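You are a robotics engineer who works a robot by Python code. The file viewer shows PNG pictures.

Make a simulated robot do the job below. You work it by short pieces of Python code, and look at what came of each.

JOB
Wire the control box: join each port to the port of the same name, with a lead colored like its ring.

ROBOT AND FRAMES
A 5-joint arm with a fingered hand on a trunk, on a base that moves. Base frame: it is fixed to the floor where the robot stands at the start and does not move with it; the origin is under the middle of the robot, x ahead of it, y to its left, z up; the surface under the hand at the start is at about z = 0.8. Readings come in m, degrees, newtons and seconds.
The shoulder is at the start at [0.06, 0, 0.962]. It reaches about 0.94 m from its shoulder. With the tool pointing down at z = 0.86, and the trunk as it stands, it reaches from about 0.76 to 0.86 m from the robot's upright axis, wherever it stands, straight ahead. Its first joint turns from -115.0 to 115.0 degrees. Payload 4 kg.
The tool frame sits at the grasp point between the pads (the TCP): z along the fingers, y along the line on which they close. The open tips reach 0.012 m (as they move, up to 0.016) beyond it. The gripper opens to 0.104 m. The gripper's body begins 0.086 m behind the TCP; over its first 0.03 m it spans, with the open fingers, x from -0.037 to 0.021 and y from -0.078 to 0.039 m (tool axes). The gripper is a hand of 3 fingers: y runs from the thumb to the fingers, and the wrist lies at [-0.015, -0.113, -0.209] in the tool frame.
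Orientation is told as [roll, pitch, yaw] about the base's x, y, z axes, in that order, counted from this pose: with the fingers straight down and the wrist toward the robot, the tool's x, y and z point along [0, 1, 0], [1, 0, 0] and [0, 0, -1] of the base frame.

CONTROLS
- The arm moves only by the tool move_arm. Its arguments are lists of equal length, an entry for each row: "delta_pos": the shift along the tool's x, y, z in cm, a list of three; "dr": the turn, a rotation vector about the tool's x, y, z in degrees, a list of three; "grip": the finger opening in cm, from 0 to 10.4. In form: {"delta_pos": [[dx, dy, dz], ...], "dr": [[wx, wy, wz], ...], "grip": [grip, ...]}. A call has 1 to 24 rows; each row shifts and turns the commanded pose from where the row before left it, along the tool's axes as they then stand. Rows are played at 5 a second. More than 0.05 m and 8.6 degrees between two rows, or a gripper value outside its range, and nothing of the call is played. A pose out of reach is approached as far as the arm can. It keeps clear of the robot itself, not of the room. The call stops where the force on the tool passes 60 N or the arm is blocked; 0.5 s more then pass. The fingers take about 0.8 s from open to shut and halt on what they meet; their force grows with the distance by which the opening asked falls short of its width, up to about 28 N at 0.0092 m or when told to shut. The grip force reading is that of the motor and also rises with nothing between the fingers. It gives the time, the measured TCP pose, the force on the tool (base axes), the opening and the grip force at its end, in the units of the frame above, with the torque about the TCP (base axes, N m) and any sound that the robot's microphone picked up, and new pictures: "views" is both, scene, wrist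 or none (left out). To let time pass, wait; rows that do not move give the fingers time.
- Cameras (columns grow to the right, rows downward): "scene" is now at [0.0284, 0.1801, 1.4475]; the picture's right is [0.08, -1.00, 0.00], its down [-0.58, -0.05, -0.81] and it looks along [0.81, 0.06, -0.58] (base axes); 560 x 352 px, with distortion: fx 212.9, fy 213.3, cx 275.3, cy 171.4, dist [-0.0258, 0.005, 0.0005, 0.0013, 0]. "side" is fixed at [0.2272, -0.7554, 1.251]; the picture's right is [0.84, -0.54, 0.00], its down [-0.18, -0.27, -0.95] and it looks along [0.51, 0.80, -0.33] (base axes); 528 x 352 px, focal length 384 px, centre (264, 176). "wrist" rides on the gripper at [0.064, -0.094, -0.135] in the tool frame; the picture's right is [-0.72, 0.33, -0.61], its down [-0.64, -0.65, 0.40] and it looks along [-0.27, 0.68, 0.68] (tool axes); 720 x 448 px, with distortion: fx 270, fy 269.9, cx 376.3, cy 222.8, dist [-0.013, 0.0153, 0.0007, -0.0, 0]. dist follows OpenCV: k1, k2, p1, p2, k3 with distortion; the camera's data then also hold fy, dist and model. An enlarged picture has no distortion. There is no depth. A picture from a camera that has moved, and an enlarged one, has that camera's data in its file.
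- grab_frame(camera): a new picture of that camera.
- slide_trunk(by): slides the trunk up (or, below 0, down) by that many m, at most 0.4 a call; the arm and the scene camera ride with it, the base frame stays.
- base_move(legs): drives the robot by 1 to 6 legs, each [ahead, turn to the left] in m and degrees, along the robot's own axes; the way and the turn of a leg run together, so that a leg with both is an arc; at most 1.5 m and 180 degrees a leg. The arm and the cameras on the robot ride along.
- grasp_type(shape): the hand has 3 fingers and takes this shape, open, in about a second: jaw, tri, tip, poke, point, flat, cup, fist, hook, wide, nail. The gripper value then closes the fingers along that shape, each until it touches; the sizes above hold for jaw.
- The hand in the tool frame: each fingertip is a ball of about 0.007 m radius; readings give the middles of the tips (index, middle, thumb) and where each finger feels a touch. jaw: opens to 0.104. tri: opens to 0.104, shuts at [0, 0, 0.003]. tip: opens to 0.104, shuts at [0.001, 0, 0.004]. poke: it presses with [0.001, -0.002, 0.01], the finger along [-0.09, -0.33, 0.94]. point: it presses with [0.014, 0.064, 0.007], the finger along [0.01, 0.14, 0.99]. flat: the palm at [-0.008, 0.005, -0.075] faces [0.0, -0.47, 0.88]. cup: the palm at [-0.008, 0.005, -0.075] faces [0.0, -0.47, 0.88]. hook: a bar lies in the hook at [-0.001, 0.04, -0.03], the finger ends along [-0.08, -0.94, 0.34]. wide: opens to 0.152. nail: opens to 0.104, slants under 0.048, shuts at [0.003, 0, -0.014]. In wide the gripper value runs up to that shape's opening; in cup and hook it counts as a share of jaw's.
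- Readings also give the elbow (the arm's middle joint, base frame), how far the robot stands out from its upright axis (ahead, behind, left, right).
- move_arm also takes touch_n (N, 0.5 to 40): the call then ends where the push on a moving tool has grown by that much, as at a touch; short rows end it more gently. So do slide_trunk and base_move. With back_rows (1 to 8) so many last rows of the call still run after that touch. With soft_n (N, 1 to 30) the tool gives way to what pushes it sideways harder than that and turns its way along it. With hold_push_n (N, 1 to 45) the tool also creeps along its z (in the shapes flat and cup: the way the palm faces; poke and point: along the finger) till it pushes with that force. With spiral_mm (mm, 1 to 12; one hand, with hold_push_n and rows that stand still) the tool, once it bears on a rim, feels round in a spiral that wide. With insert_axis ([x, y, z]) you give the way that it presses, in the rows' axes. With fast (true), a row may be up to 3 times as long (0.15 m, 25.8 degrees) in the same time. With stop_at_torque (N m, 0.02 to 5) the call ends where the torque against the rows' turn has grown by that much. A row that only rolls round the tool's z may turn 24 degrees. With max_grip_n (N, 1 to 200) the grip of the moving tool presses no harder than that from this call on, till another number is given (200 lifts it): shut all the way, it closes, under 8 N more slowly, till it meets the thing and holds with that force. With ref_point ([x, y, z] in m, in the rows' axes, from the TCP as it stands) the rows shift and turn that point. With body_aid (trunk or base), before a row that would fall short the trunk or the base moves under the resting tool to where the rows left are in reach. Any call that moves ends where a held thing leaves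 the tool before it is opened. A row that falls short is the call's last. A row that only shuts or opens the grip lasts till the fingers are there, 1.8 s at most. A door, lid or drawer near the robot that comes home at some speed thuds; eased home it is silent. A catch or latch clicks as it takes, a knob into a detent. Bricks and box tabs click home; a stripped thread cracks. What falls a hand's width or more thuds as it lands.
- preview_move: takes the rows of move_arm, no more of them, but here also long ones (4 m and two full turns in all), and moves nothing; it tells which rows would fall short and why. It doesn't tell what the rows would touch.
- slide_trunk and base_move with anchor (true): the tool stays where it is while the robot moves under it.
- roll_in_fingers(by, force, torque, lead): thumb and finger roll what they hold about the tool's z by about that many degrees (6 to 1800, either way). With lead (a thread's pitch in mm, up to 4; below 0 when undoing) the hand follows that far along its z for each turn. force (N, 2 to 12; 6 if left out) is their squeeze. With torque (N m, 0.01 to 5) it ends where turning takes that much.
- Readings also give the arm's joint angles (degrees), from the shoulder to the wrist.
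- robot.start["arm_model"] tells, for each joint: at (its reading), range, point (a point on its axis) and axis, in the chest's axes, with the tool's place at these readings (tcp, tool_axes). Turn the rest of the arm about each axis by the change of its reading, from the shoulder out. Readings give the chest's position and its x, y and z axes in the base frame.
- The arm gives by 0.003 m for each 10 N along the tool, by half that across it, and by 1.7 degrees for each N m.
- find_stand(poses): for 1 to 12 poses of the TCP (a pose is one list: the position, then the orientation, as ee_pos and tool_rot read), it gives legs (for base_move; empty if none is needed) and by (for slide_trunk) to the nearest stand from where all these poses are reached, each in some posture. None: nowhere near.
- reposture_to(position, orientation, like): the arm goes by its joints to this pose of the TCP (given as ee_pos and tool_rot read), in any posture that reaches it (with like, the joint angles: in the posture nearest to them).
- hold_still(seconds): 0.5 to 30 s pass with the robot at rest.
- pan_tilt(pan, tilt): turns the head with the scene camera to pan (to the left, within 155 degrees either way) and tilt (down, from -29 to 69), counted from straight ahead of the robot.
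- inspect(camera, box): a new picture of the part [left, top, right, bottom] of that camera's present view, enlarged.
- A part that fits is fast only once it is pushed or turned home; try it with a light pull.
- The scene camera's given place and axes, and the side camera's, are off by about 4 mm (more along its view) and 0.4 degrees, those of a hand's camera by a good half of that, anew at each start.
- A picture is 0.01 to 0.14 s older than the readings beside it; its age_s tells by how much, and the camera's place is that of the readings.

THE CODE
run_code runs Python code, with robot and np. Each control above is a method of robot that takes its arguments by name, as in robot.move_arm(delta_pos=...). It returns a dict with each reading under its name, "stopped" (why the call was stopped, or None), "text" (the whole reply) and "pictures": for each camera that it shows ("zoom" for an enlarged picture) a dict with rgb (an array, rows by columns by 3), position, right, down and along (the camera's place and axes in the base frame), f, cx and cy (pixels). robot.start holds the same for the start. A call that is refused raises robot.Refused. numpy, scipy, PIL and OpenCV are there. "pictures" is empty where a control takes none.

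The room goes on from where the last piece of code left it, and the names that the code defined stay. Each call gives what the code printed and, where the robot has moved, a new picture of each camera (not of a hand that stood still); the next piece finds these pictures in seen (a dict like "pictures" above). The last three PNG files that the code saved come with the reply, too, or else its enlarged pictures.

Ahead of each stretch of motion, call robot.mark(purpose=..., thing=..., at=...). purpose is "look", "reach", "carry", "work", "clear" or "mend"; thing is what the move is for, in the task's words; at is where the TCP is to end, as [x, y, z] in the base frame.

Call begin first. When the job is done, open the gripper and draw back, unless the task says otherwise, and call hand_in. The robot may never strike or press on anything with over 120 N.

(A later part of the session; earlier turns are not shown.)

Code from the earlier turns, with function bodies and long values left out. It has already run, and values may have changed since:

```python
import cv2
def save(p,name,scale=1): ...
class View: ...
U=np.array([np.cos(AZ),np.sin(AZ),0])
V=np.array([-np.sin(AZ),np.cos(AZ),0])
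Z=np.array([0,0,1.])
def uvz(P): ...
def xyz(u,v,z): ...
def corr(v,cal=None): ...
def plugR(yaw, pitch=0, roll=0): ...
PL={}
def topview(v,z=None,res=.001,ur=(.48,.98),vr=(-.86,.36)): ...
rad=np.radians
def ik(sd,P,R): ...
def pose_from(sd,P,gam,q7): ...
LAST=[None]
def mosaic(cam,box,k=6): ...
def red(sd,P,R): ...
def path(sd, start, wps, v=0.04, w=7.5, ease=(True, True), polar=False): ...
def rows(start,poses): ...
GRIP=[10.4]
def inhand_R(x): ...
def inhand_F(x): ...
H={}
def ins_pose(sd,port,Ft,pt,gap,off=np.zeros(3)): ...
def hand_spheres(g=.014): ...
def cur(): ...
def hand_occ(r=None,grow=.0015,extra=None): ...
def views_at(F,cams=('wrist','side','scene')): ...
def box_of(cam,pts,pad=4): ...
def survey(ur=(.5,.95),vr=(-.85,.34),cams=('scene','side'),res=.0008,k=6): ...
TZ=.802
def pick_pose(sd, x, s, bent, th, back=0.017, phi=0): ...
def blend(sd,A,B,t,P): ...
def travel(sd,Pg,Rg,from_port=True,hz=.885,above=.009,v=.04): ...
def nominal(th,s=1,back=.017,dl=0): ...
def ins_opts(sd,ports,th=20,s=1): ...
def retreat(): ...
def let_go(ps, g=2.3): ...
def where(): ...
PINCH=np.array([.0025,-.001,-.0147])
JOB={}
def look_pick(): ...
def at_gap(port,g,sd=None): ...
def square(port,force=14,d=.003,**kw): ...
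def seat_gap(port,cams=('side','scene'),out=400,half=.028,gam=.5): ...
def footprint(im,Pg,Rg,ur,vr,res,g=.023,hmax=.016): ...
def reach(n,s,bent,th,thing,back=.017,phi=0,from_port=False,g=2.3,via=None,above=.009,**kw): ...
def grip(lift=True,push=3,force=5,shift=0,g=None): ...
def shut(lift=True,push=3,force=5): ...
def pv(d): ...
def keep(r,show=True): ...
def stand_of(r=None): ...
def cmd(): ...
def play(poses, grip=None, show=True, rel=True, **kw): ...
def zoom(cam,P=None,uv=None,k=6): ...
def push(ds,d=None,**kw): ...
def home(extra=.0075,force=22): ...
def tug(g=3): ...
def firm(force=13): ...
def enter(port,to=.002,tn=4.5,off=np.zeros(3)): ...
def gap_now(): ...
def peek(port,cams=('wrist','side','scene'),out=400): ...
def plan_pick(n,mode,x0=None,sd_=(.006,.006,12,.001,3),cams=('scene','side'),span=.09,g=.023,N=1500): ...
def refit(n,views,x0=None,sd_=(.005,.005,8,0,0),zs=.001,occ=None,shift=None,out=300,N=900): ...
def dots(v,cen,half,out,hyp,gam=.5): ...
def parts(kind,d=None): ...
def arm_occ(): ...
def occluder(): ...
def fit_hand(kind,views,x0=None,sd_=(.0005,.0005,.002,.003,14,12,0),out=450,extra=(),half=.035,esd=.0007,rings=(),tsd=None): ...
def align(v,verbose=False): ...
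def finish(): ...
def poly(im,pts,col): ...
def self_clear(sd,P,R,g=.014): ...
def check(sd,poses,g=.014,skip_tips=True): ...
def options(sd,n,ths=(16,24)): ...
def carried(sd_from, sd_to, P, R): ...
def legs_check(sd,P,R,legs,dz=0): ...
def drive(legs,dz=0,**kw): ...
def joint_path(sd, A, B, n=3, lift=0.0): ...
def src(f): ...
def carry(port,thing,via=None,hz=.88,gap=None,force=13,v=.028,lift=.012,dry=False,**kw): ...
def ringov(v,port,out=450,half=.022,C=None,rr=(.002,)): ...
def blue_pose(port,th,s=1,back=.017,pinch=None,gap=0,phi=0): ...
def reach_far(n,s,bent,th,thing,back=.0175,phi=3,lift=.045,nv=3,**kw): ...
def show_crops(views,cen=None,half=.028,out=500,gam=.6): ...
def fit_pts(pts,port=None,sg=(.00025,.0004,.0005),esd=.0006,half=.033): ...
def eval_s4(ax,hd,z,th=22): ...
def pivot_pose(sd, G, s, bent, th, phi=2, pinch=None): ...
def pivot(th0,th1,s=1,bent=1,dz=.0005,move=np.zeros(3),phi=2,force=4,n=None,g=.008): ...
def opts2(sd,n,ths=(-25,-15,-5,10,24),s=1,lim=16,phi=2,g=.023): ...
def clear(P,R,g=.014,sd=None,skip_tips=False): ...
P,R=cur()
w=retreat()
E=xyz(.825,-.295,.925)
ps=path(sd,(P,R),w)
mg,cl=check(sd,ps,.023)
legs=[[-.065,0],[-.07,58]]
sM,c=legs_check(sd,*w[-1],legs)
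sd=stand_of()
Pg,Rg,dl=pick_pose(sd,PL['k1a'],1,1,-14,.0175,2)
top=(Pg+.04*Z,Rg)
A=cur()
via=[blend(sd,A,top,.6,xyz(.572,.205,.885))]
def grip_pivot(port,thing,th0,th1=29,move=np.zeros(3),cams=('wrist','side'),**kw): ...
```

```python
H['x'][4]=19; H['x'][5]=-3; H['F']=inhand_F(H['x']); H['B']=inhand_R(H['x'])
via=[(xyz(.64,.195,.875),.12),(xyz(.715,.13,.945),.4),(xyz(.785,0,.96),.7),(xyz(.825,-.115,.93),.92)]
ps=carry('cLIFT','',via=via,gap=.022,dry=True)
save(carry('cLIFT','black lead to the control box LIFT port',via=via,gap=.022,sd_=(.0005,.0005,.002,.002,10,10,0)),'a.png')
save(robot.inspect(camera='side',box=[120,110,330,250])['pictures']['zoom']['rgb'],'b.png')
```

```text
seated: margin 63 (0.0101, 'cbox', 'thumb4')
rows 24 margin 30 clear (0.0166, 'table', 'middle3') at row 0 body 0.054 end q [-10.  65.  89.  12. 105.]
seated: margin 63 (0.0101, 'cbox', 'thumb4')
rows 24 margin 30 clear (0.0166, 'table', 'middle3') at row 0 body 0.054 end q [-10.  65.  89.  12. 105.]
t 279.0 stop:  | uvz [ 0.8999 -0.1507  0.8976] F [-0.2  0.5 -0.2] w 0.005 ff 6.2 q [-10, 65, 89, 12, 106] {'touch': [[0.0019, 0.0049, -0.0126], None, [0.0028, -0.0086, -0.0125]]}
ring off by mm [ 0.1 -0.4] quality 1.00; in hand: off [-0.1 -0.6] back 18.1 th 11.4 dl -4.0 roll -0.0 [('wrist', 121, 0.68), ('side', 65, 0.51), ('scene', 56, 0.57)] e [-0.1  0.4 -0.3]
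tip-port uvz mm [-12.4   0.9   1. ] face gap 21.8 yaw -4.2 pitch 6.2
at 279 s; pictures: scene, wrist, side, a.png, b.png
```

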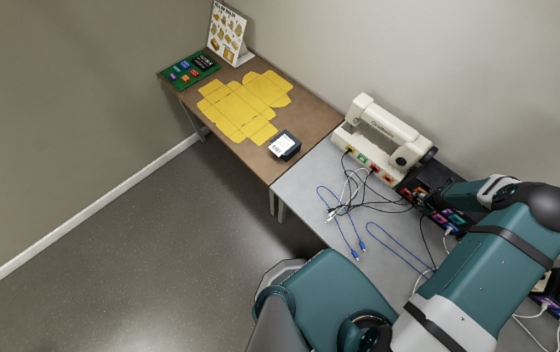

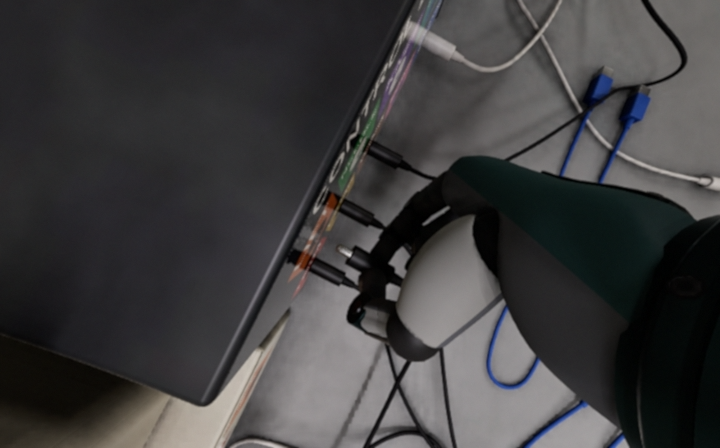

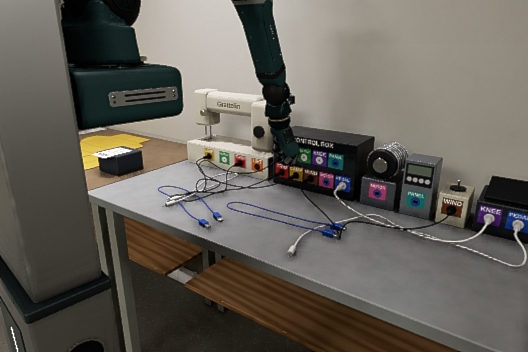

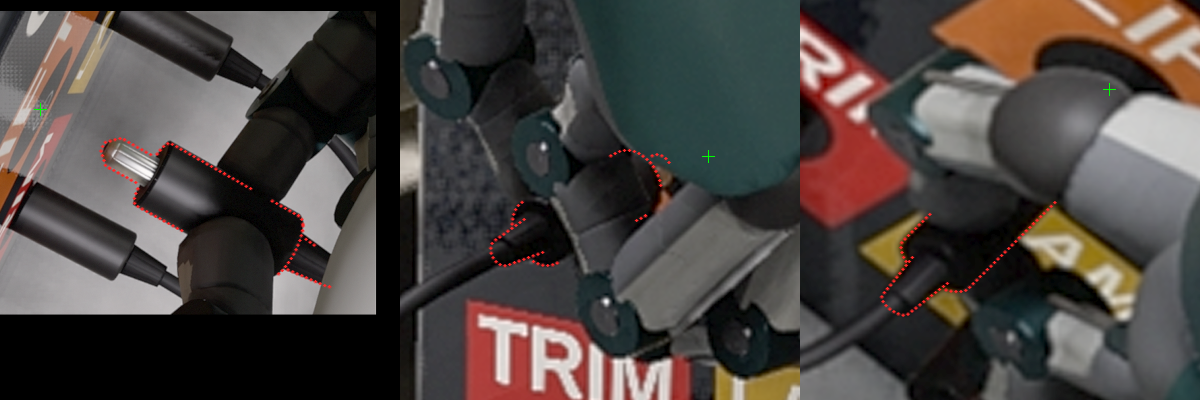

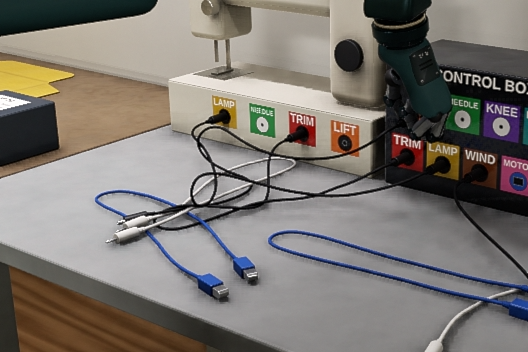

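```python
sd=stand_of(); print(clear(*at_gap('cLIFT',0),.008,sd,True),clear(*at_gap('cLIFT',-.005),.008,sd,True))
save(square('cLIFT',force=13,d=.005),'a.png')
```

```text
(0.008, 'cbox', 'thumb4') (0.003, 'cbox', 'thumb4')
rows 4 margin 59 clear (0.0225, 'cbox', 'thumb4') at row 3 body 0.218 end q [-10.  67.  82.  24. 101.]
t 280.4 stop:  | uvz [ 0.906  -0.1547  0.8995] F [-0.3 -0.7 -0.2] w 0.005 ff 5.7 q [-10, 67, 82, 25, 101] {'touch': [[0.003, 0.0049, -0.0131], None, [0.0034, -0.0087, -0.014]]}
[[0.0024, 0.0097, -0.0143], [-0.009, -0.0018, -0.0579], [0.0022, -0.0125, -0.0156]]
in hand: off [-0.1 -0.8] back 18.1 th 11.8 dl -3.3 roll -0.0 [('wrist', 118, 0.71), ('side', 72, 0.29), ('scene', 64, 0.14)] e [-0.3  0.2 -0.9]
tip-port uvz mm [-4.5 -1.3 -0.8] face gap 14.0 yaw -0.3 pitch -0.9
at 281 s; pictures: scene, wrist, side, a.png
```

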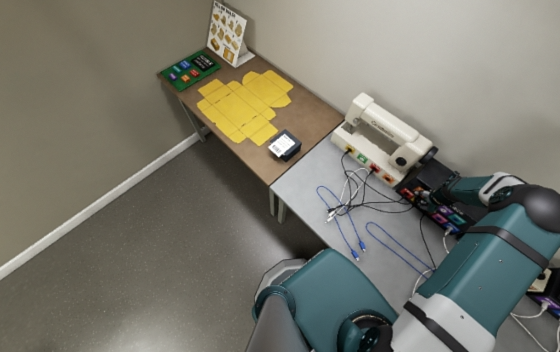

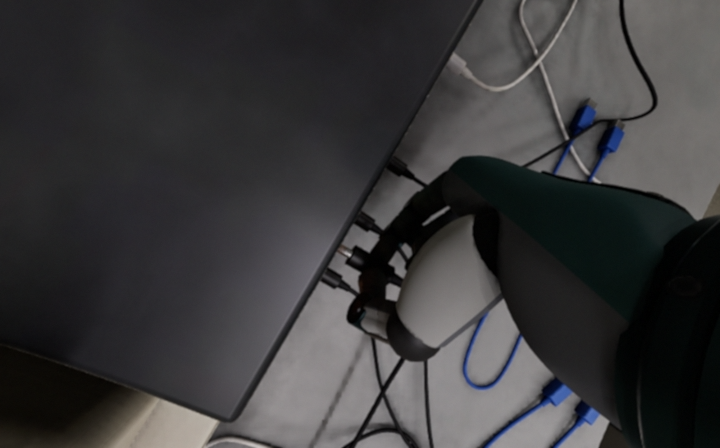

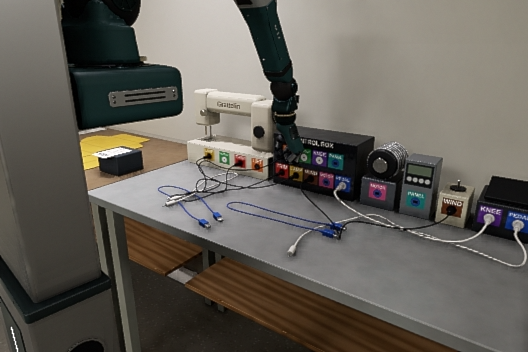

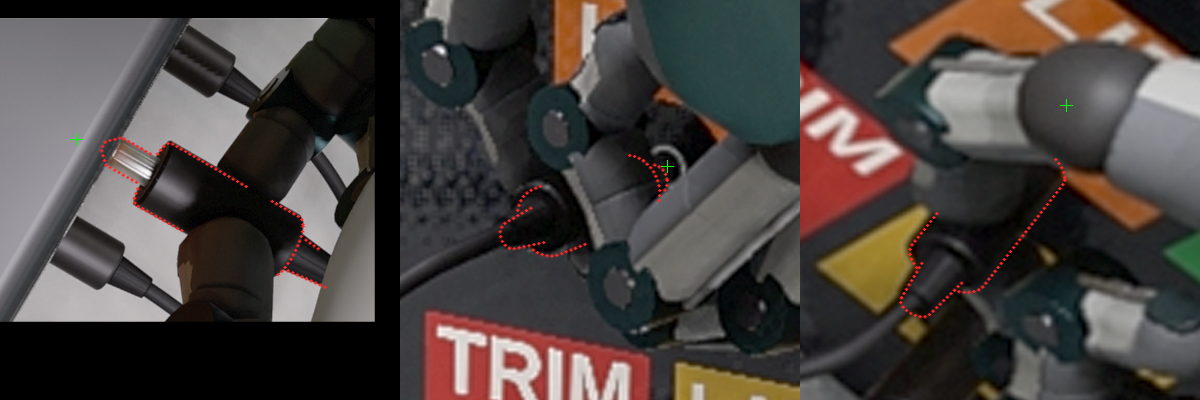

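```python
H['e']=(H['e']+xyz(-.0001,.0004,-.0003))/2
r=enter('cLIFT'); save(peek('cLIFT'),'a.png')
```

```text
t 282.8 stop: stopped in row 7: the force on the tool changed by as much as was aske | uvz [ 0.9134 -0.153   0.899 ] F [-3.6  0.6 -1.3] w 0.0049 ff 12.8 q [-10, 68, 80, 25, 101] {'touch': [[0.0064, 0.0045, -0.0106], None, [0.0051, -0.0071, -0.0121]]}
gap by the hand 6.6 mm [[0.006, 0.009, -0.0129], [-0.009, -0.0018, -0.0579], [0.0029, -0.0111, -0.0154]]
at 283 s; pictures: scene, wrist, side, a.png
```

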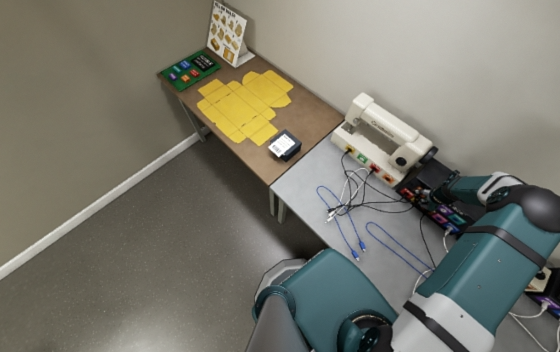

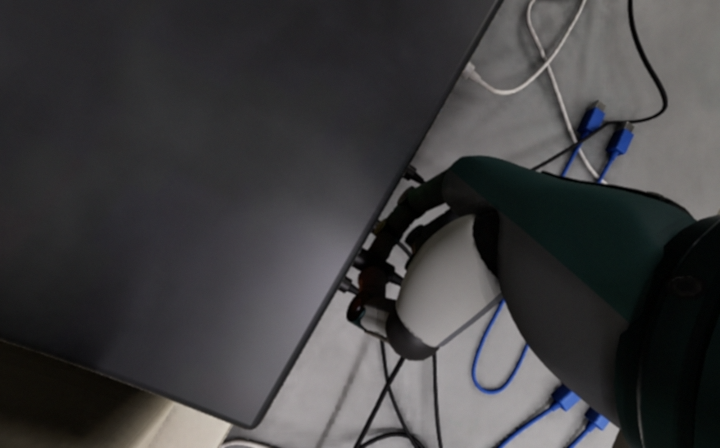

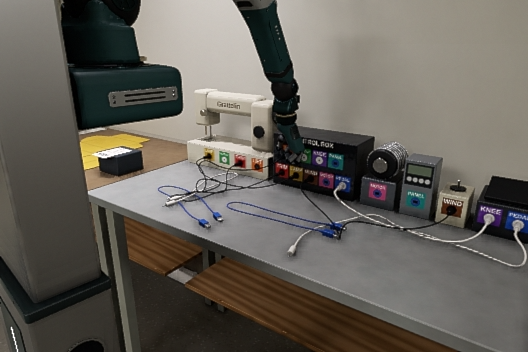

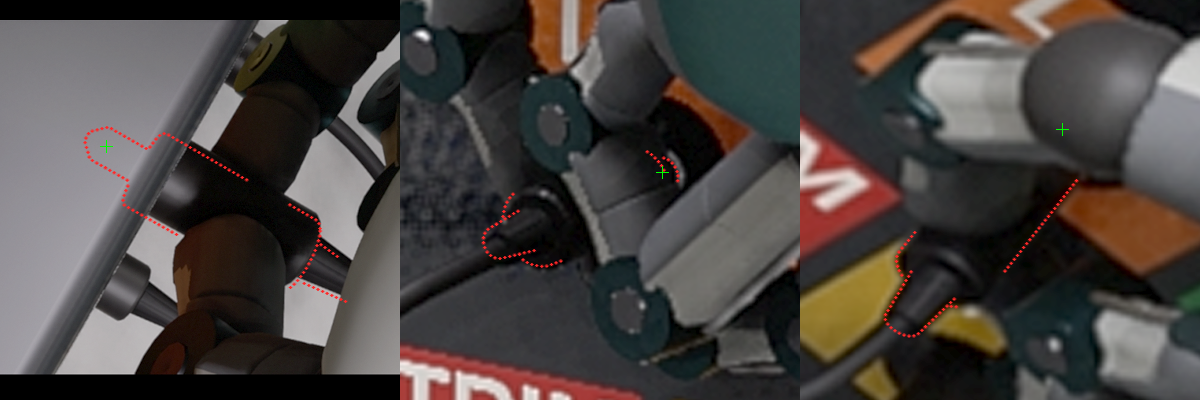

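```python
save(finish(),'a.png')
vs,ims=survey(ur=(.5,.95),vr=(-.25,.33),cams=('scene',),res=.0005); save(ims[0],'b.png')
```

```text
t 284.7 stop:  | uvz [ 0.9235 -0.1529  0.8992] F [-11.2   1.5  -0.7] w 0.0036 ff 26.5 q [-10, 69, 77, 27, 101] {'touch': [[0.0021, 0.0059, -0.0119], None, [0.0018, -0.0071, -0.0128]], 'heard': 'snap'}
  err mm [-4.4  0.2 -0.7] deg [-0.06  0.3  -0.34]
gap by the hand -3.6 mm [[0.0039, 0.0075, -0.0136], [-0.009, -0.0018, -0.0579], [0.0013, -0.0096, -0.0158]]
pull 2.6 N ff 3.0 None None moved 4.2
at 286 s; pictures: scene, wrist, side, a.png, b.png
```

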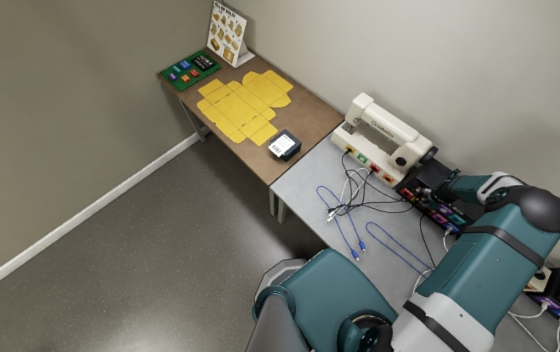

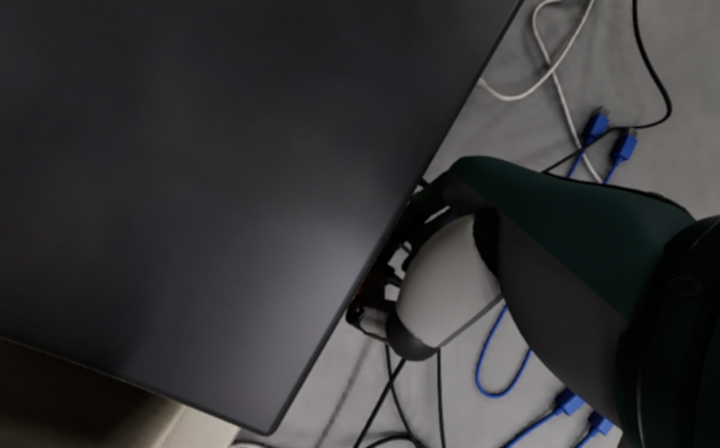

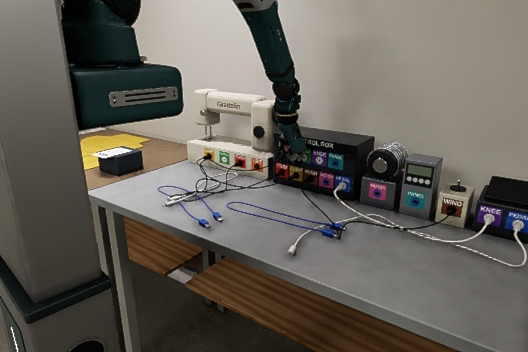

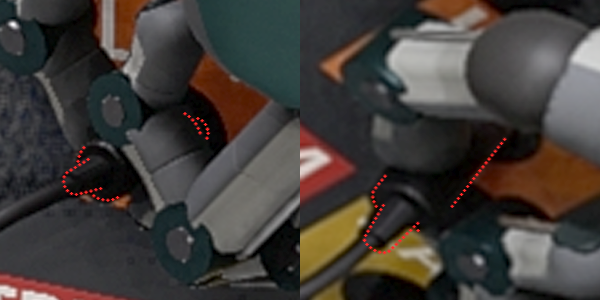

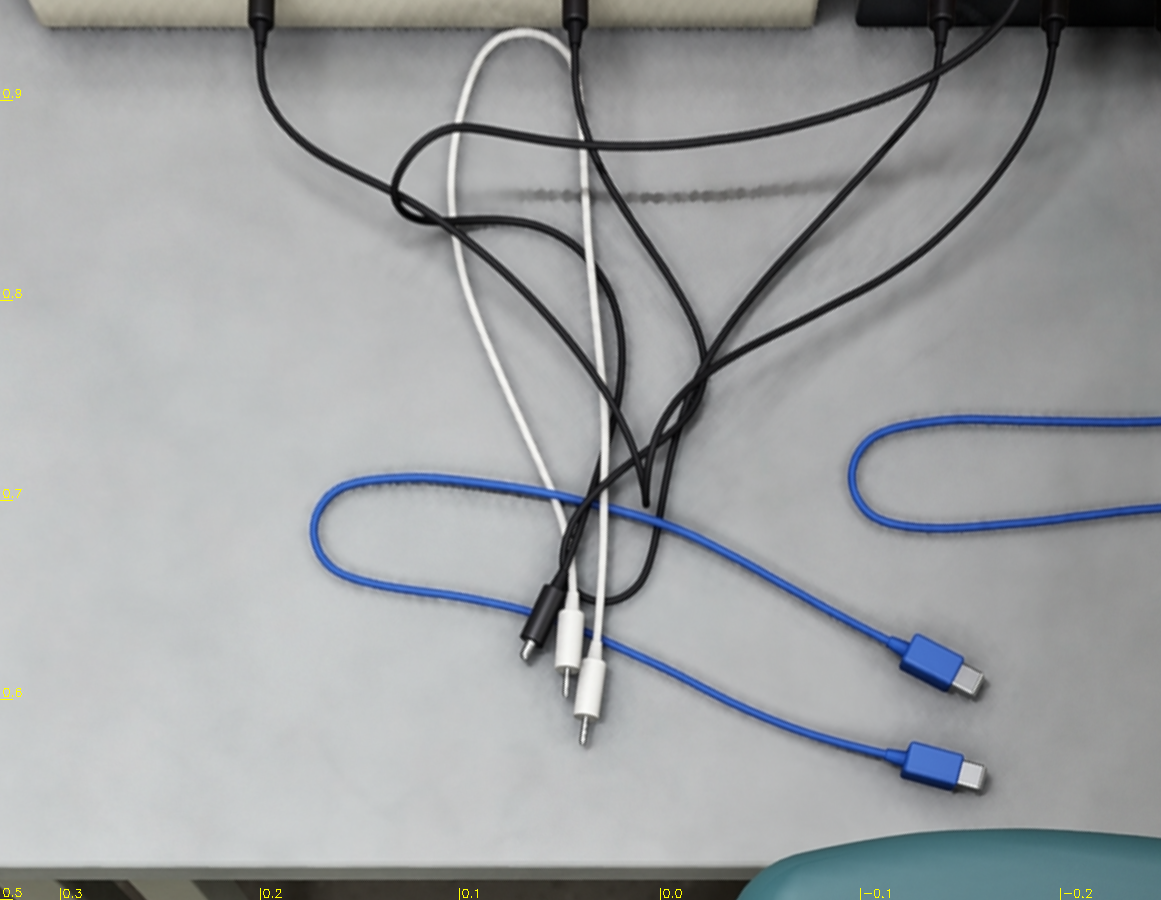

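```python
pts=[xyz(u,v,TZ) for u in (.55,.69) for v in (0,.1)]
pv_=[corr(mosaic(c,box_of(c,pts),1)) for c in ('scene','side')]; JOB['pv']=pv_
im=[refit(n,pv_,x0=x,sd_=(.001,.001,3,0,0),out=300,zs=.0015) for n,x in (('k1b',(.629,.064,155,TZ,0)),('w1a',(.615,.0465,176,TZ,0)),('w1b',(.591,.0365,173,TZ,0)))]
save(np.vstack([np.hstack([i[:,:300] for i in im]),np.hstack([i[:,300:] for i in im])]),'a.png')
sd=stand_of(); opts2(sd,'w1b',ths=(-36,-30,-24))
def pick_at(sd,x,th,back,phi=2,s=1,bent=1): return pick_pose(sd,x,s,bent,th,back,phi)
for th in (-32,-28):
    o=pick_at(sd,PL['w1b'],th,-.007); print(th,o[2],ik(sd,*o[:2])['mg'],self_clear(sd,*o[:2]),clear(*o[:2],.014,sd,True))
ur,vr=(.54,.70),(-.04,.12); t=topview(pv_[0],TZ+.004,.00032,ur,vr); o=pick_at(sd,PL['w1b'],-28,-.007)
save(footprint(t,o[0],o[1],ur,vr,.00032,.014),'b.png')
```

```text
k1b [  0.629    0.065  159.9918   0.8015   1.7223] [('scene', 17, 0.24), ('side', 27, 0.11)] moved [-0.  1.]
w1a [  0.6187   0.0502 173.2469   0.8009   3.5715] [('scene', 19, 0.21), ('side', 27, 0.22)] moved [3.7 3.7]
w1b [  0.5909   0.0398 172.0558   0.802   -0.2394] [('scene', 19, 0.37), ('side', 27, 0.19)] moved [-0.1  3.3]
  w1b s+1 bent+1 [th-36 dl-3 mg26 body0.03 cl0.007] [th-30 dl-8 mg26 body0.03 cl0.008] [th-24 dl-14 mg26 body0.03 cl0.009]
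-32 -3.4010350281004054 24.17843487714947 0.012124544149152282 (0.008, 'table', 'index4')
-28 -7.012016435663284 24.08995083826548 0.013370233530217941 (0.0087, 'table', 'index4')
at 286 s; pictures: a.png, b.png
```

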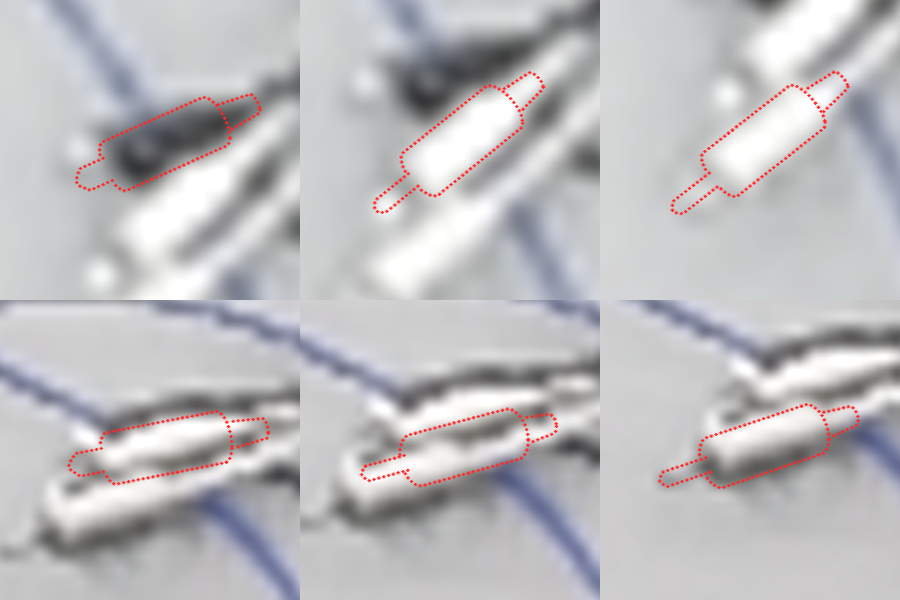

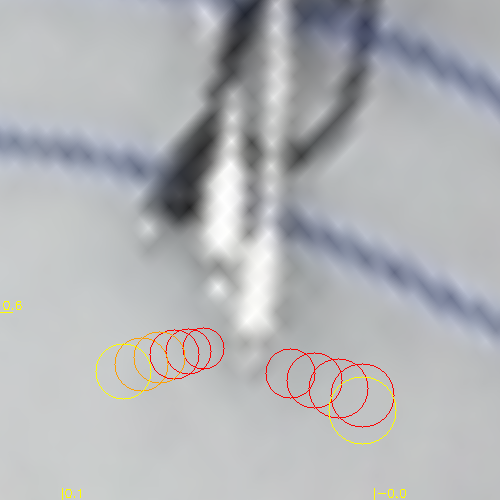

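```python
G=xyz(.62,.05,TZ+.005); pv_=[corr(zoom(c,G,k=6)) for c in ('scene','side')]; JOB['pv']=pv_
im=[refit(n,pv_[:k],x0=x,sd_=(.001,.001,3,0,0),out=300,zs=.0015) for n,x,k in (('k1b',(.629,.064,155,TZ,0),1),('w1a',(.615,.0465,176,TZ,0),1),('w1b',(.591,.0365,173,TZ,0),2))]
save(np.hstack(im),'a.png')
sd=stand_of(); o=pick_at(sd,PL['w1b'],-28,-.007); print(o[2])
ur,vr=(.54,.70),(-.04,.12); t=topview(pv_[0],TZ+.004,.00032,ur,vr)
save(footprint(t,o[0],o[1],ur,vr,.00032,.014),'b.png')
x=PL['w1b'].copy(); x[0]-=.022; o2=pick_at(sd,x,-26,.0175); print(o2[2],self_clear(sd,*o2[:2]))
dp,dr=rows(cmd(),[(o[0]+.05*Z,o[1]),o[:2],(o[0]-.022*U,o[1]),o2[:2]])
print(robot.preview_move(delta_pos=dp,dr=dr,grip=[2]*4)['text'][:600])
```

```text
k1b [  0.6291   0.0648 154.028    0.802   -2.8301] [('scene', 100, 0.55)] moved [0.1 0.8]
w1a [  0.6155   0.0471 174.6642   0.802   -1.7713] [('scene', 109, 0.63)] moved [0.5 0.6]
w1b [  0.5905   0.0381 171.0891   0.8016  -1.5556] [('scene', 112, 0.84), ('side', 167, 0.57)] moved [-0.5  1.6]
-6.189362290964425
-8.854070017456262 0.016136402909966673
would fall short: row 1, 2, 3, 4 (row 1: the arm can't take that pose from this posture; short by 0.364 m and 169.0 degrees; another posture of the arm reaches the last pose; with body_aid the robot looks for a place from which the rows are in reach)
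fingertips at the last pose, as now bent (base frame): [[0.53, 0.26, 0.807], [0.523, 0.248, 0.85], [0.53, 0.239, 0.809]]
at 286 s; pictures: scene, wrist, side, a.png, b.png
```

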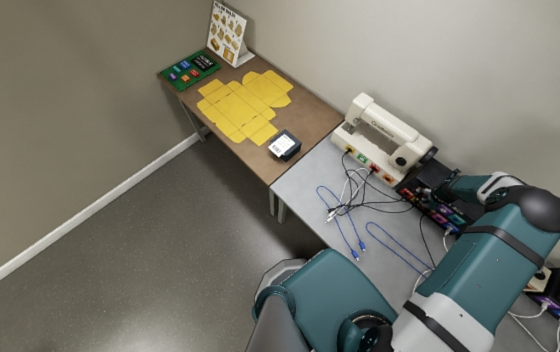

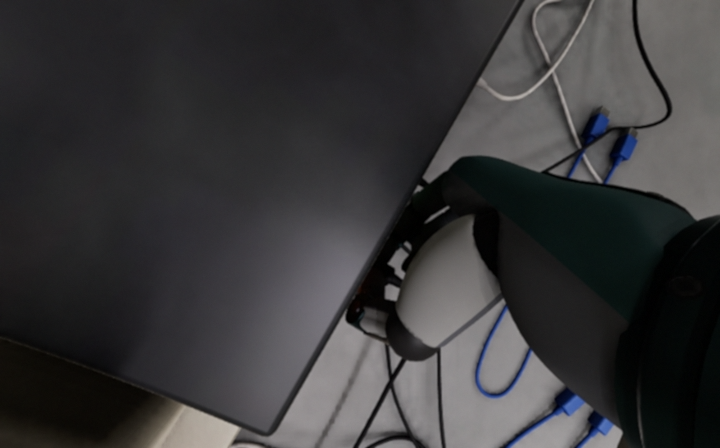

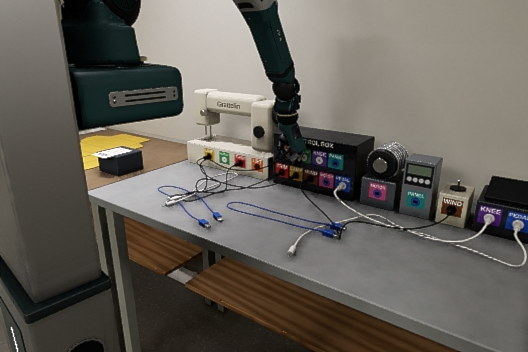

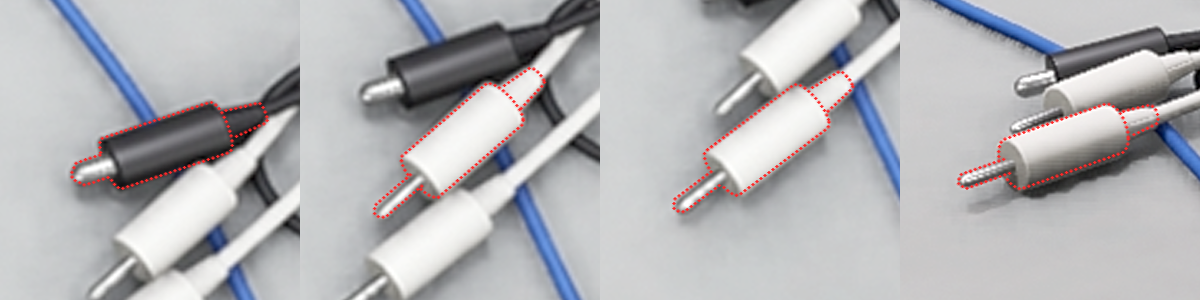

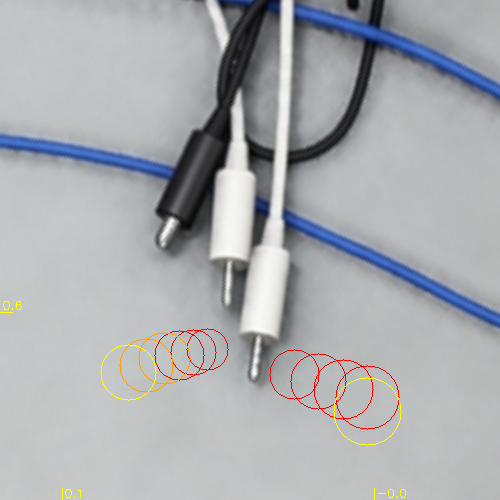

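```python
sd=stand_of(); Pg,Rg,dl=pick_at(sd,PL['w1b'],-28,-.0095); top=(Pg+.04*Z,Rg); A=retreat()[-1]
via=[blend(sd,A,top,.3,xyz(.78,-.13,.935)),blend(sd,A,top,.7,xyz(.66,-.02,.91))]
ps=path(sd,cur(),retreat()+via+[top,(Pg+.009*Z,Rg)],w=8.2); check(sd,ps,.015); print([round(self_clear(sd,*p),3) for p in ps])
ps2=path(sd,cur(),retreat()+via+[top,(Pg,Rg)],w=11,v=.05); dp,dr=rows(cmd(),ps2+[(Pg-.022*U,pose_from(sd,Pg-.022*U,*red(sd,Pg,Rg)[3:]))])
print(len(dp),robot.preview_move(delta_pos=dp,dr=dr,grip=[2]*len(dp))['text'][:500])
save(t[:20,:20],'a.png')
```

```text
rows 27 margin 13 clear (0.015, 'cbox', 'thumb4') at row 0 body 0.004 end q [-51.  80. 125. -69. -43.]
[np.float64(0.226), np.float64(0.216), np.float64(0.204), np.float64(0.197), np.float64(0.192), np.float64(0.186), np.float64(0.181), np.float64(0.175), np.float64(0.17), np.float64(0.164), np.float64(0.158), np.float64(0.152), np.float64(0.139), np.float64(0.127), np.float64(0.114), np.float64(0.1), np.float64(0.086), np.float64(0.072), np.float64(0.06), np.float64(0.049), np.float64(0.038), np.float64(0.026), np.float64(0.018), np.float64(0.006), np.float64(0.004), np.float64(0.006), np.float64(0.009)]
22 every row is in reach
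fingertips at the last pose, as now bent (base frame): [[0.503, 0.254, 0.807], [0.496, 0.241, 0.85], [0.505, 0.233, 0.809]]
at 286 s; pictures: scene, wrist, side, a.png
```

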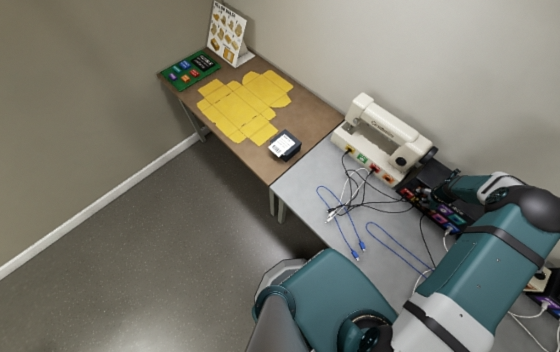

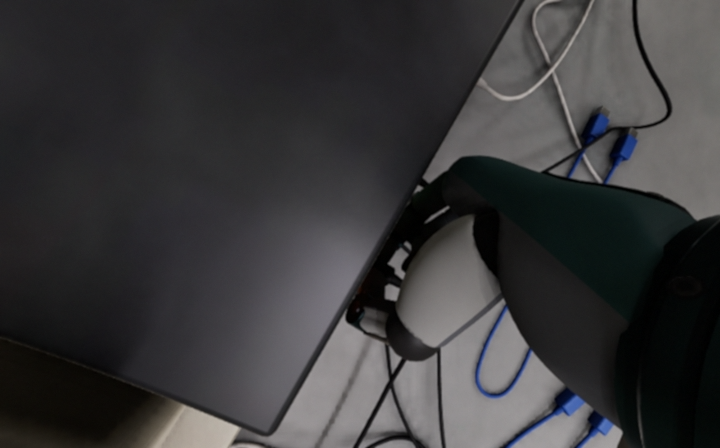

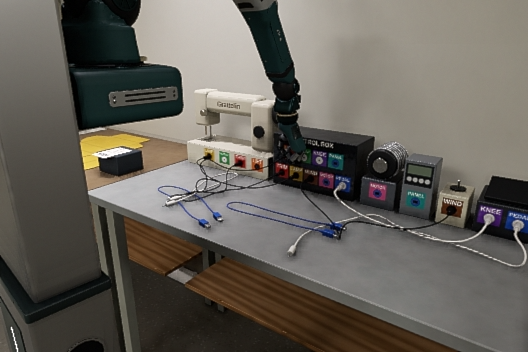

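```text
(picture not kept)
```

```python
sd=stand_of(); hx=np.array([np.cos(rad(sd.hd)),np.sin(rad(sd.hd)),0]); hy=np.cross(Z,hx); O=np.r_[sd.xy,sd.z]
z=robot.inspect(camera='scene',box=[230,225,432,352])['pictures']['zoom']; v=corr(View(z,'scene')); im=v.rgb.copy()
for zz,c in ((-.1,(255,0,0)),(-.165,(255,255,0))):
    q=v.proj(np.array([O+x*hx+y*hy+zz*Z for x,y in((-.05,.2),(.17,.2),(.17,-.115))])).astype(np.int32); cv2.polylines(im,[q],False,c,1)
x=PL['w1b'].copy(); Pg,Rg,dl=pick_at(sd,x,-28,-.0095); Pe=Pg-.022*U; i=ik(sd,Pe,pose_from(sd,Pe,*red(sd,Pg,Rg)[3:]))
for tt in np.linspace(0,1,41):
    C=i['W']*(1-tt)+i['E']*tt
    if -.19<C[2]-sd.z<-.09: C2=C.copy(); C2[2]=sd.z-.13; cv2.circle(im,tuple(v.proj(C2).astype(int)),2,(0,255,0),-1); print(((C-O)@np.array([hx,hy,Z]).T).round(3),end=' ')
save(im,'a.png')
z=robot.inspect(camera='side',box=[0,0,330,220])['pictures']['zoom']; v=corr(View(z,'side')); im=v.rgb.copy(); i=ik(sd,*cur())
for tt in np.linspace(0,.7,5):
    C=i['W']*(1-tt)+i['E']*tt; cv2.circle(im,tuple(v.proj(C).astype(int)),int(v.f*.05/((C-v.c)@v.R[:,2])),(255,0,0),1)
for zz,c in ((-.1,(255,0,0)),(-.165,(255,255,0))):
    q=v.proj(np.array([O+x*hx+y*hy+zz*Z for x,y in((-.05,-.115),(.17,-.115),(.17,.2))])).astype(np.int32); cv2.polylines(im,[q],False,c,1)
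save(im,'b.png')
```

```text
[ 0.217  0.213 -0.186] [ 0.219  0.216 -0.177] [ 0.221  0.218 -0.169] [ 0.223  0.221 -0.161] [ 0.225  0.224 -0.153] [ 0.227  0.226 -0.144] [ 0.229  0.229 -0.136] [ 0.231  0.232 -0.128] [ 0.233  0.234 -0.12 ] [ 0.235  0.237 -0.111] [ 0.237  0.24  -0.103] [ 0.239  0.242 -0.095]
at 286 s; pictures: a.png, b.png
```

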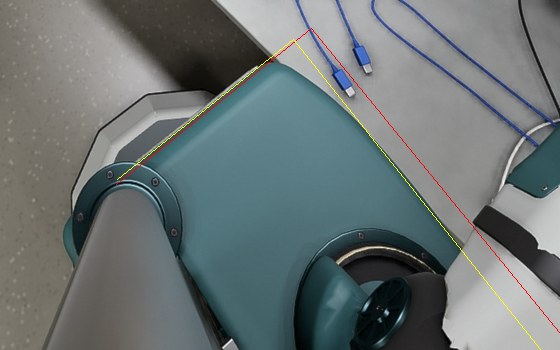

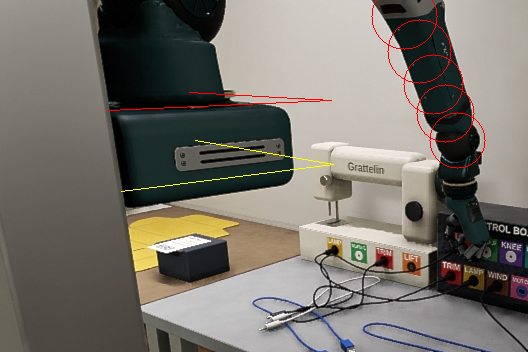

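```python
def self_clear(sd,P,R,g=.014):
    Hs=hand_spheres(g); i=ik(sd,P,R); t=np.linspace(0,.8,9)[:,None]
    C=np.vstack([P+Hs[:,:3]@R.T,i['W']*(1-t)+i['E']*t]); r=np.r_[Hs[:,3],np.linspace(.046,.052,9)]
    hx=np.array([np.cos(rad(sd.hd)),np.sin(rad(sd.hd)),0]); q=(C-np.r_[sd.xy,sd.z])@np.array([hx,np.cross(Z,hx),Z]).T
    d=[]
    for b in ((-.05,.165,-.115,.13,-.182,-.1),(-.05,.135,.1,.2,-.182,-.1),(-.02,.14,-.08,.08,-.1,.05),(-.28,-.04,-.15,.15,-1,.5),(-.08,0,.14,.22,-.1,.6)):
        b=np.array(b).reshape(3,2); d.append((np.linalg.norm(np.maximum(0,np.maximum(b[:,0]-q,q-b[:,1])),axis=1)-r).min())
    return min(d)
save(reach('w1b',1,1,-28,'white lead for NEEDLE',back=-.0095,phi=2,from_port=True,via=via,w=8.2,g=1.9,above=.011),'a.png')
```

```text
rows 27 margin 13 clear (0.0149, 'cbox', 'thumb4') at row 0 body 0.038 end q [-51.  80. 125. -69. -43.]
t 293.0 stop:  | uvz [0.5906 0.0382 0.8089] F [ 0.1  0.1 -0.3] w 0.0194 ff 0.1 q [-51, 80, 125, -68, -43] {}
w1b [  0.5904   0.0386 173.8846   0.802    0.9328] [('wrist', 94, 0.77)] moved [-0.2  0.5]
to go mm [ -0.8  -0.3 -11.9] dl -9 turn 0.3
at 293 s; pictures: scene, wrist, side, a.png
```

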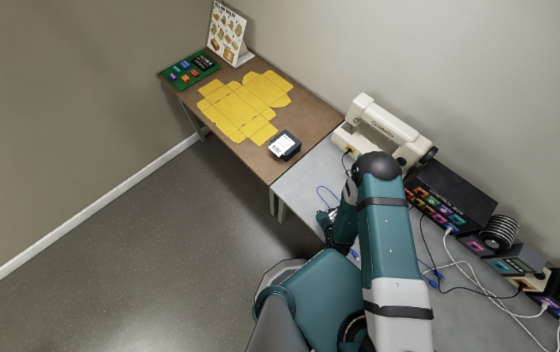

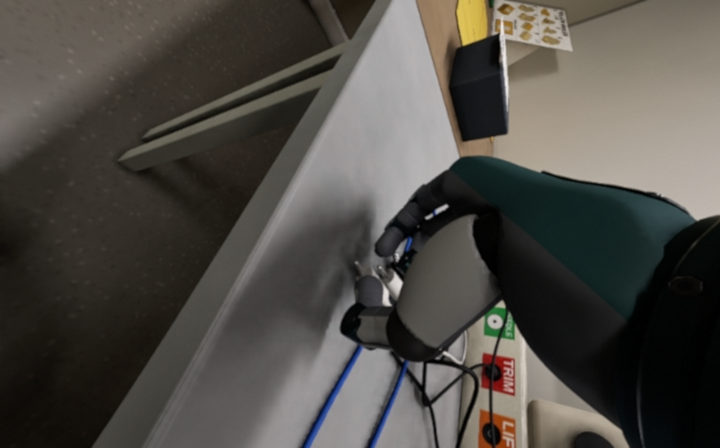

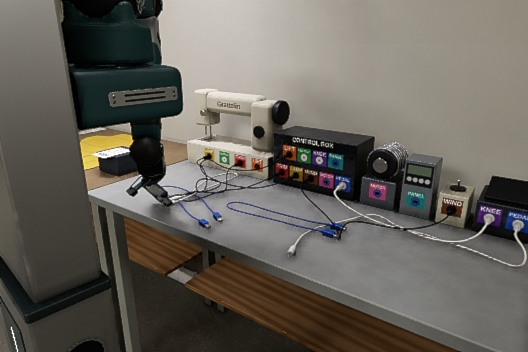

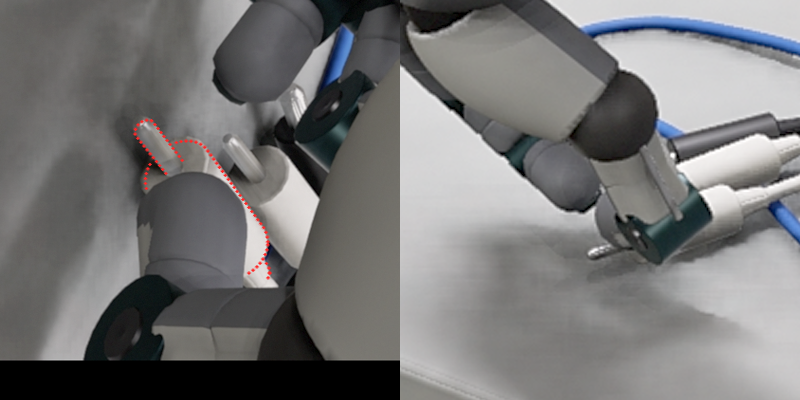

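```python
def draw_out(d,thing,force=4):
    sd=stand_of(); n=JOB['n']; Pg,Rg,dl=pick_pose(sd,PL[n],*JOB['mode'])
    r=play([(Pg+h*1e-3*Z,Rg) for h in (7,4,2,.5,-1,-2.5,-4)],None,show=False,touch_n=2.5); P,R=cur(); print('down:',(r['stopped'] or 'no touch')[:20],(P+np.array(r['fingertips'])@R.T)[[0,2],2].round(4),r.get('touch'))
    robot.mark(purpose='work',thing=thing,at=(P+d).round(3).tolist())
    r=keep(robot.move_arm(delta_pos=[[0,0,0]],dr=[[0,0,0]],grip=[0],max_grip_n=force)); GRIP[0]=0
    if r['finger_force']<2: print('EMPTY?')
    P,R=cur(); k=red(sd,P,R)[3:]; ps=[(lambda Q:(Q,pose_from(sd,Q,*k)))(P+d*t+.0012*Z) for t in (.12,.4,.7,.92,1)]
    r=play(ps,0); PL[n][:2]+=uvz(d)[:2]
    P,R=cur(); G=P+R@PINCH; vs=[corr(zoom(c,G-.012*plugR(PL[n][2])[:,0],k=5 if c=='wrist' else 6)) for c in ('side','wrist')]
    return refit(n,vs,sd_=(.002,.002,5,0,0),occ=hand_occ(grow=.0005),zs=.0015,out=450)
save(draw_out(.022*plugR(174)[:,0],'draw the white plug out of the bunch'),'a.png')
```

```text
down: stopped in row 6: th [0.8069 0.8103] [[0.0061, 0.0131, -0.0058], None, None]
t 296.4 stop:  | uvz [0.5905 0.0382 0.7977] F [-0.1  0.4  1.7] w 0.0 ff 3.0 q [-51, 82, 123, -68, -43] {'mean force': [0.23, 0.28, 1.52], 'touch': [[0.0033, 0.0022, -0.0071], None, [0.0032, -0.0049, -0.0113]]}
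t 297.7 stop:  | uvz [0.5675 0.0408 0.798 ] F [ 0.7 -0.1 -0.1] w 0.0 ff 2.9 q [-54, 82, 125, -71, -42] {'touch': [[0.0033, -0.0002, -0.0095], None, [0.0032, -0.0054, -0.0101]]}
w1b [  0.5674   0.0386 170.9411   0.8016  -6.9302] [('side', 79, 0.65), ('wrist', 22, 0.95)] moved [-1.1 -2.3]
at 298 s; pictures: scene, wrist, side, a.png
```

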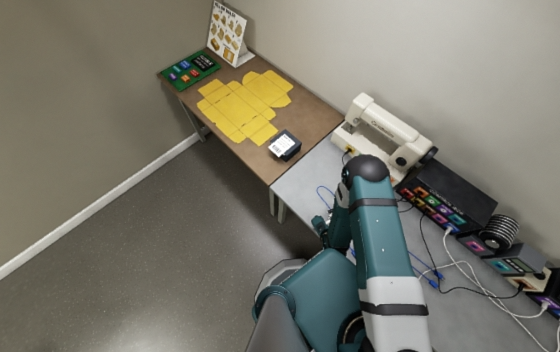

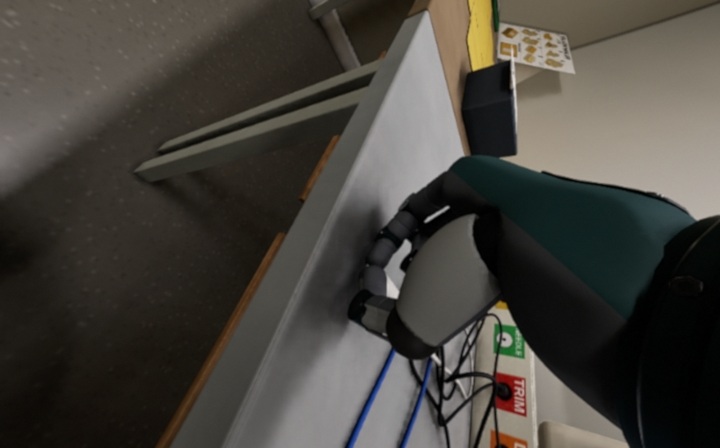

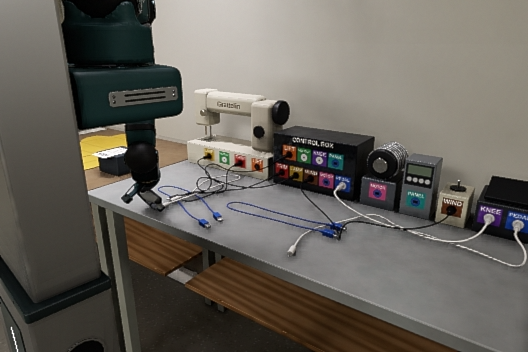

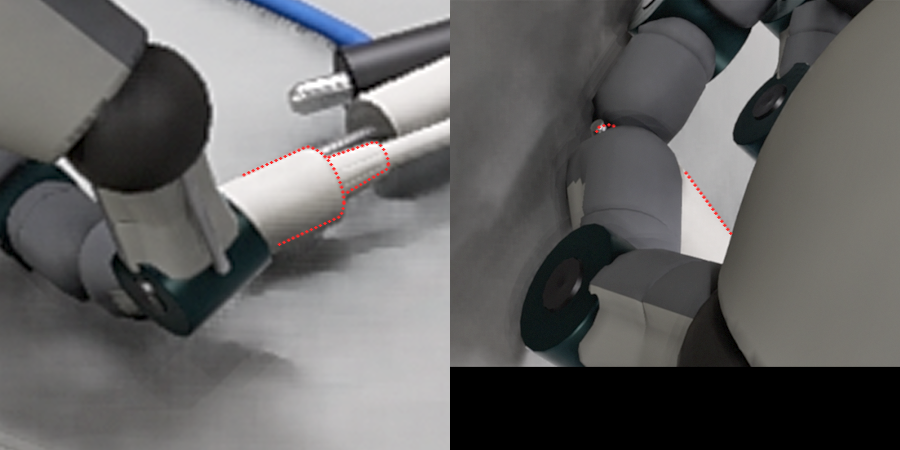

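```python
def regrip(th,thing,back=.0175,phi=2,g=2.3):
    sd=stand_of(); n=JOB['n']; JOB['mode']=(1,JOB['mode'][1],th,back,phi); Pg,Rg,dl=pick_pose(sd,PL[n],*JOB['mode']); P,R=cur()
    robot.mark(purpose='reach',thing=thing,at=Pg.round(3).tolist())
    ps=[(P+.0005*Z,R),(P+.002*Z,R)]+path(sd,(P+.002*Z,R),[blend(sd,(P,R),(Pg,Rg),.4,P*.6+Pg*.4+.006*Z),(Pg+.008*Z,Rg)],v=.012,ease=(False,True)); check(sd,ps[2:],g*.01)
    play(ps,g,max_grip_n=200); return look_pick()
PL['w1b'][4]=0
save(regrip(-27,'white lead for NEEDLE'),'a.png')
```

```text
rows 4 margin 22 clear (0.0151, 'table', 'index4') at row 0 body 0.038 end q [-50.  80. 124. -68. -42.]
t 300.4 stop:  | uvz [0.5936 0.0339 0.8052] F [ 0.6 -0.4 -0.6] w 0.0229 ff 0.1 q [-50, 80, 125, -68, -42] {}
w1b [  0.5696   0.0344 175.1128   0.8021  -1.5047] [('wrist', 99, 0.71)] moved [ 2.2 -4.2]
to go mm [ 2.1 -3.  -8.4] dl -12 turn 0.6
at 300 s; pictures: scene, wrist, side, a.png
```

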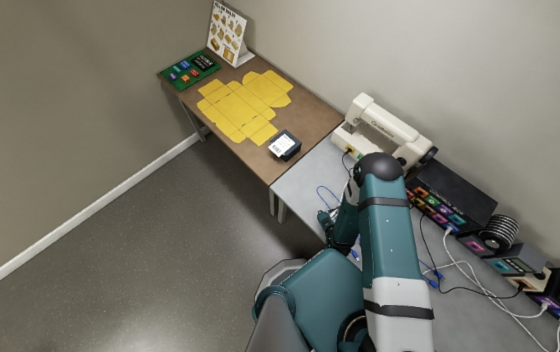

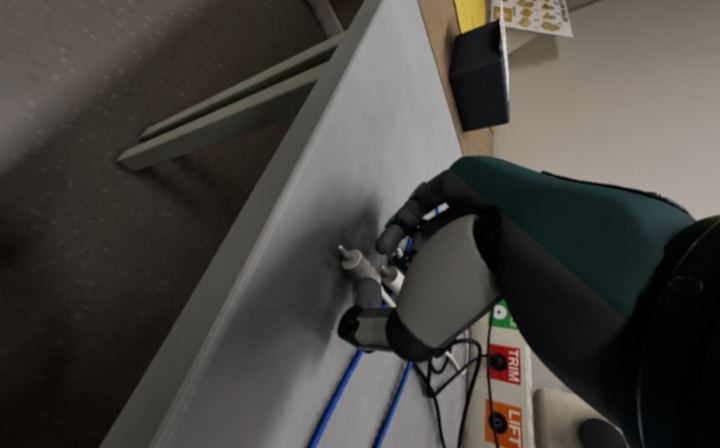

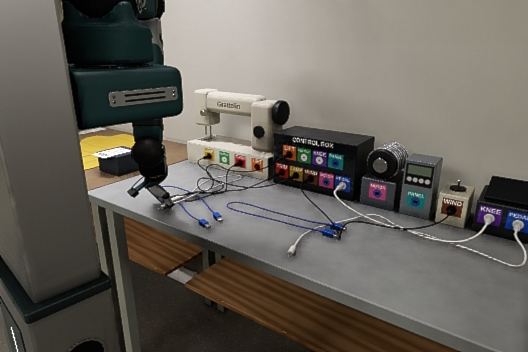

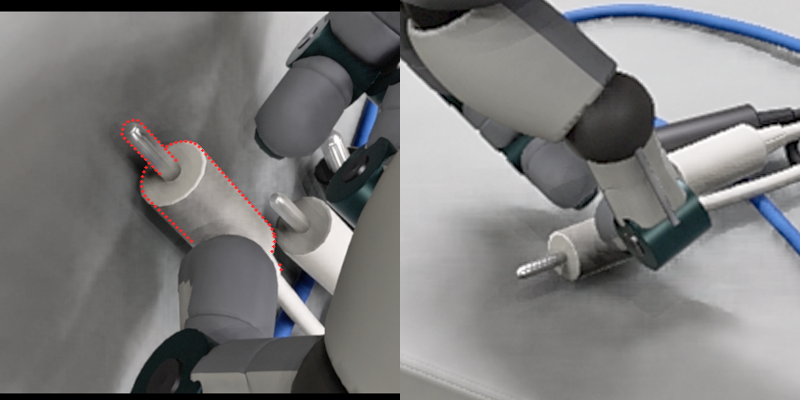

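```python
JOB['mode']=(1,1,-30,.0175,2)
save(grip_pivot('dNEEDLE','white lead to the device NEEDLE port',-30,29,move=-.018*U-.008*V),'a.png')
vs,ims=survey(ur=(.5,.95),vr=(-.2,.25),cams=('side','scene'),res=.0007); save(np.hstack(ims),'b.png')
```

```text
down: stopped in row 6: th tips z [0.8084 0.8093] off [0.8 1.2 0.3] [[0.0058, 0.015, -0.0074], None, None]
t 304.0 stop:  | uvz [0.5972 0.0322 0.7974] F [ 0.1 -1.6  4.9] w 0.0088 ff 5.5 q [-50, 82, 123, -70, -45] {'touch': [[0.004, 0.007, -0.0093], None, [0.004, -0.0076, -0.0142]]}
in hand: off [0.3 0.5] back 18.9 th -29.7 dl -4.0 roll -0.0 [('wrist', 110, 0.78)] e [-0. -0. -0.]
rows 15 margin 22 clear (0.0073, 'table', 'middle3') at row 14 body 0.042 end q [-44.  88. 124. -76.  44.]
t 307.4 stop:  | uvz [0.5696 0.0311 0.7947] F [-0.1  0.1  0.9] w 0.0073 ff 3.2 q [-44, 87, 124, -75, 44] {'touch': [[0.0019, 0.0042, -0.0144], None, [0.006, -0.0087, -0.0104]]}
[[0.0042, 0.0093, -0.0146], [-0.0086, -0.0031, -0.0529], [0.0027, -0.013, -0.0145]]
in hand: off [ 0.1 -0.1] back 16.4 th 20.7 dl -10.1 roll 0.0 [('wrist', 135, 0.67), ('side', 77, 0.56)] e [-0.5  0.4  0.1]
at 309 s; pictures: scene, wrist, side, a.png, b.png
```

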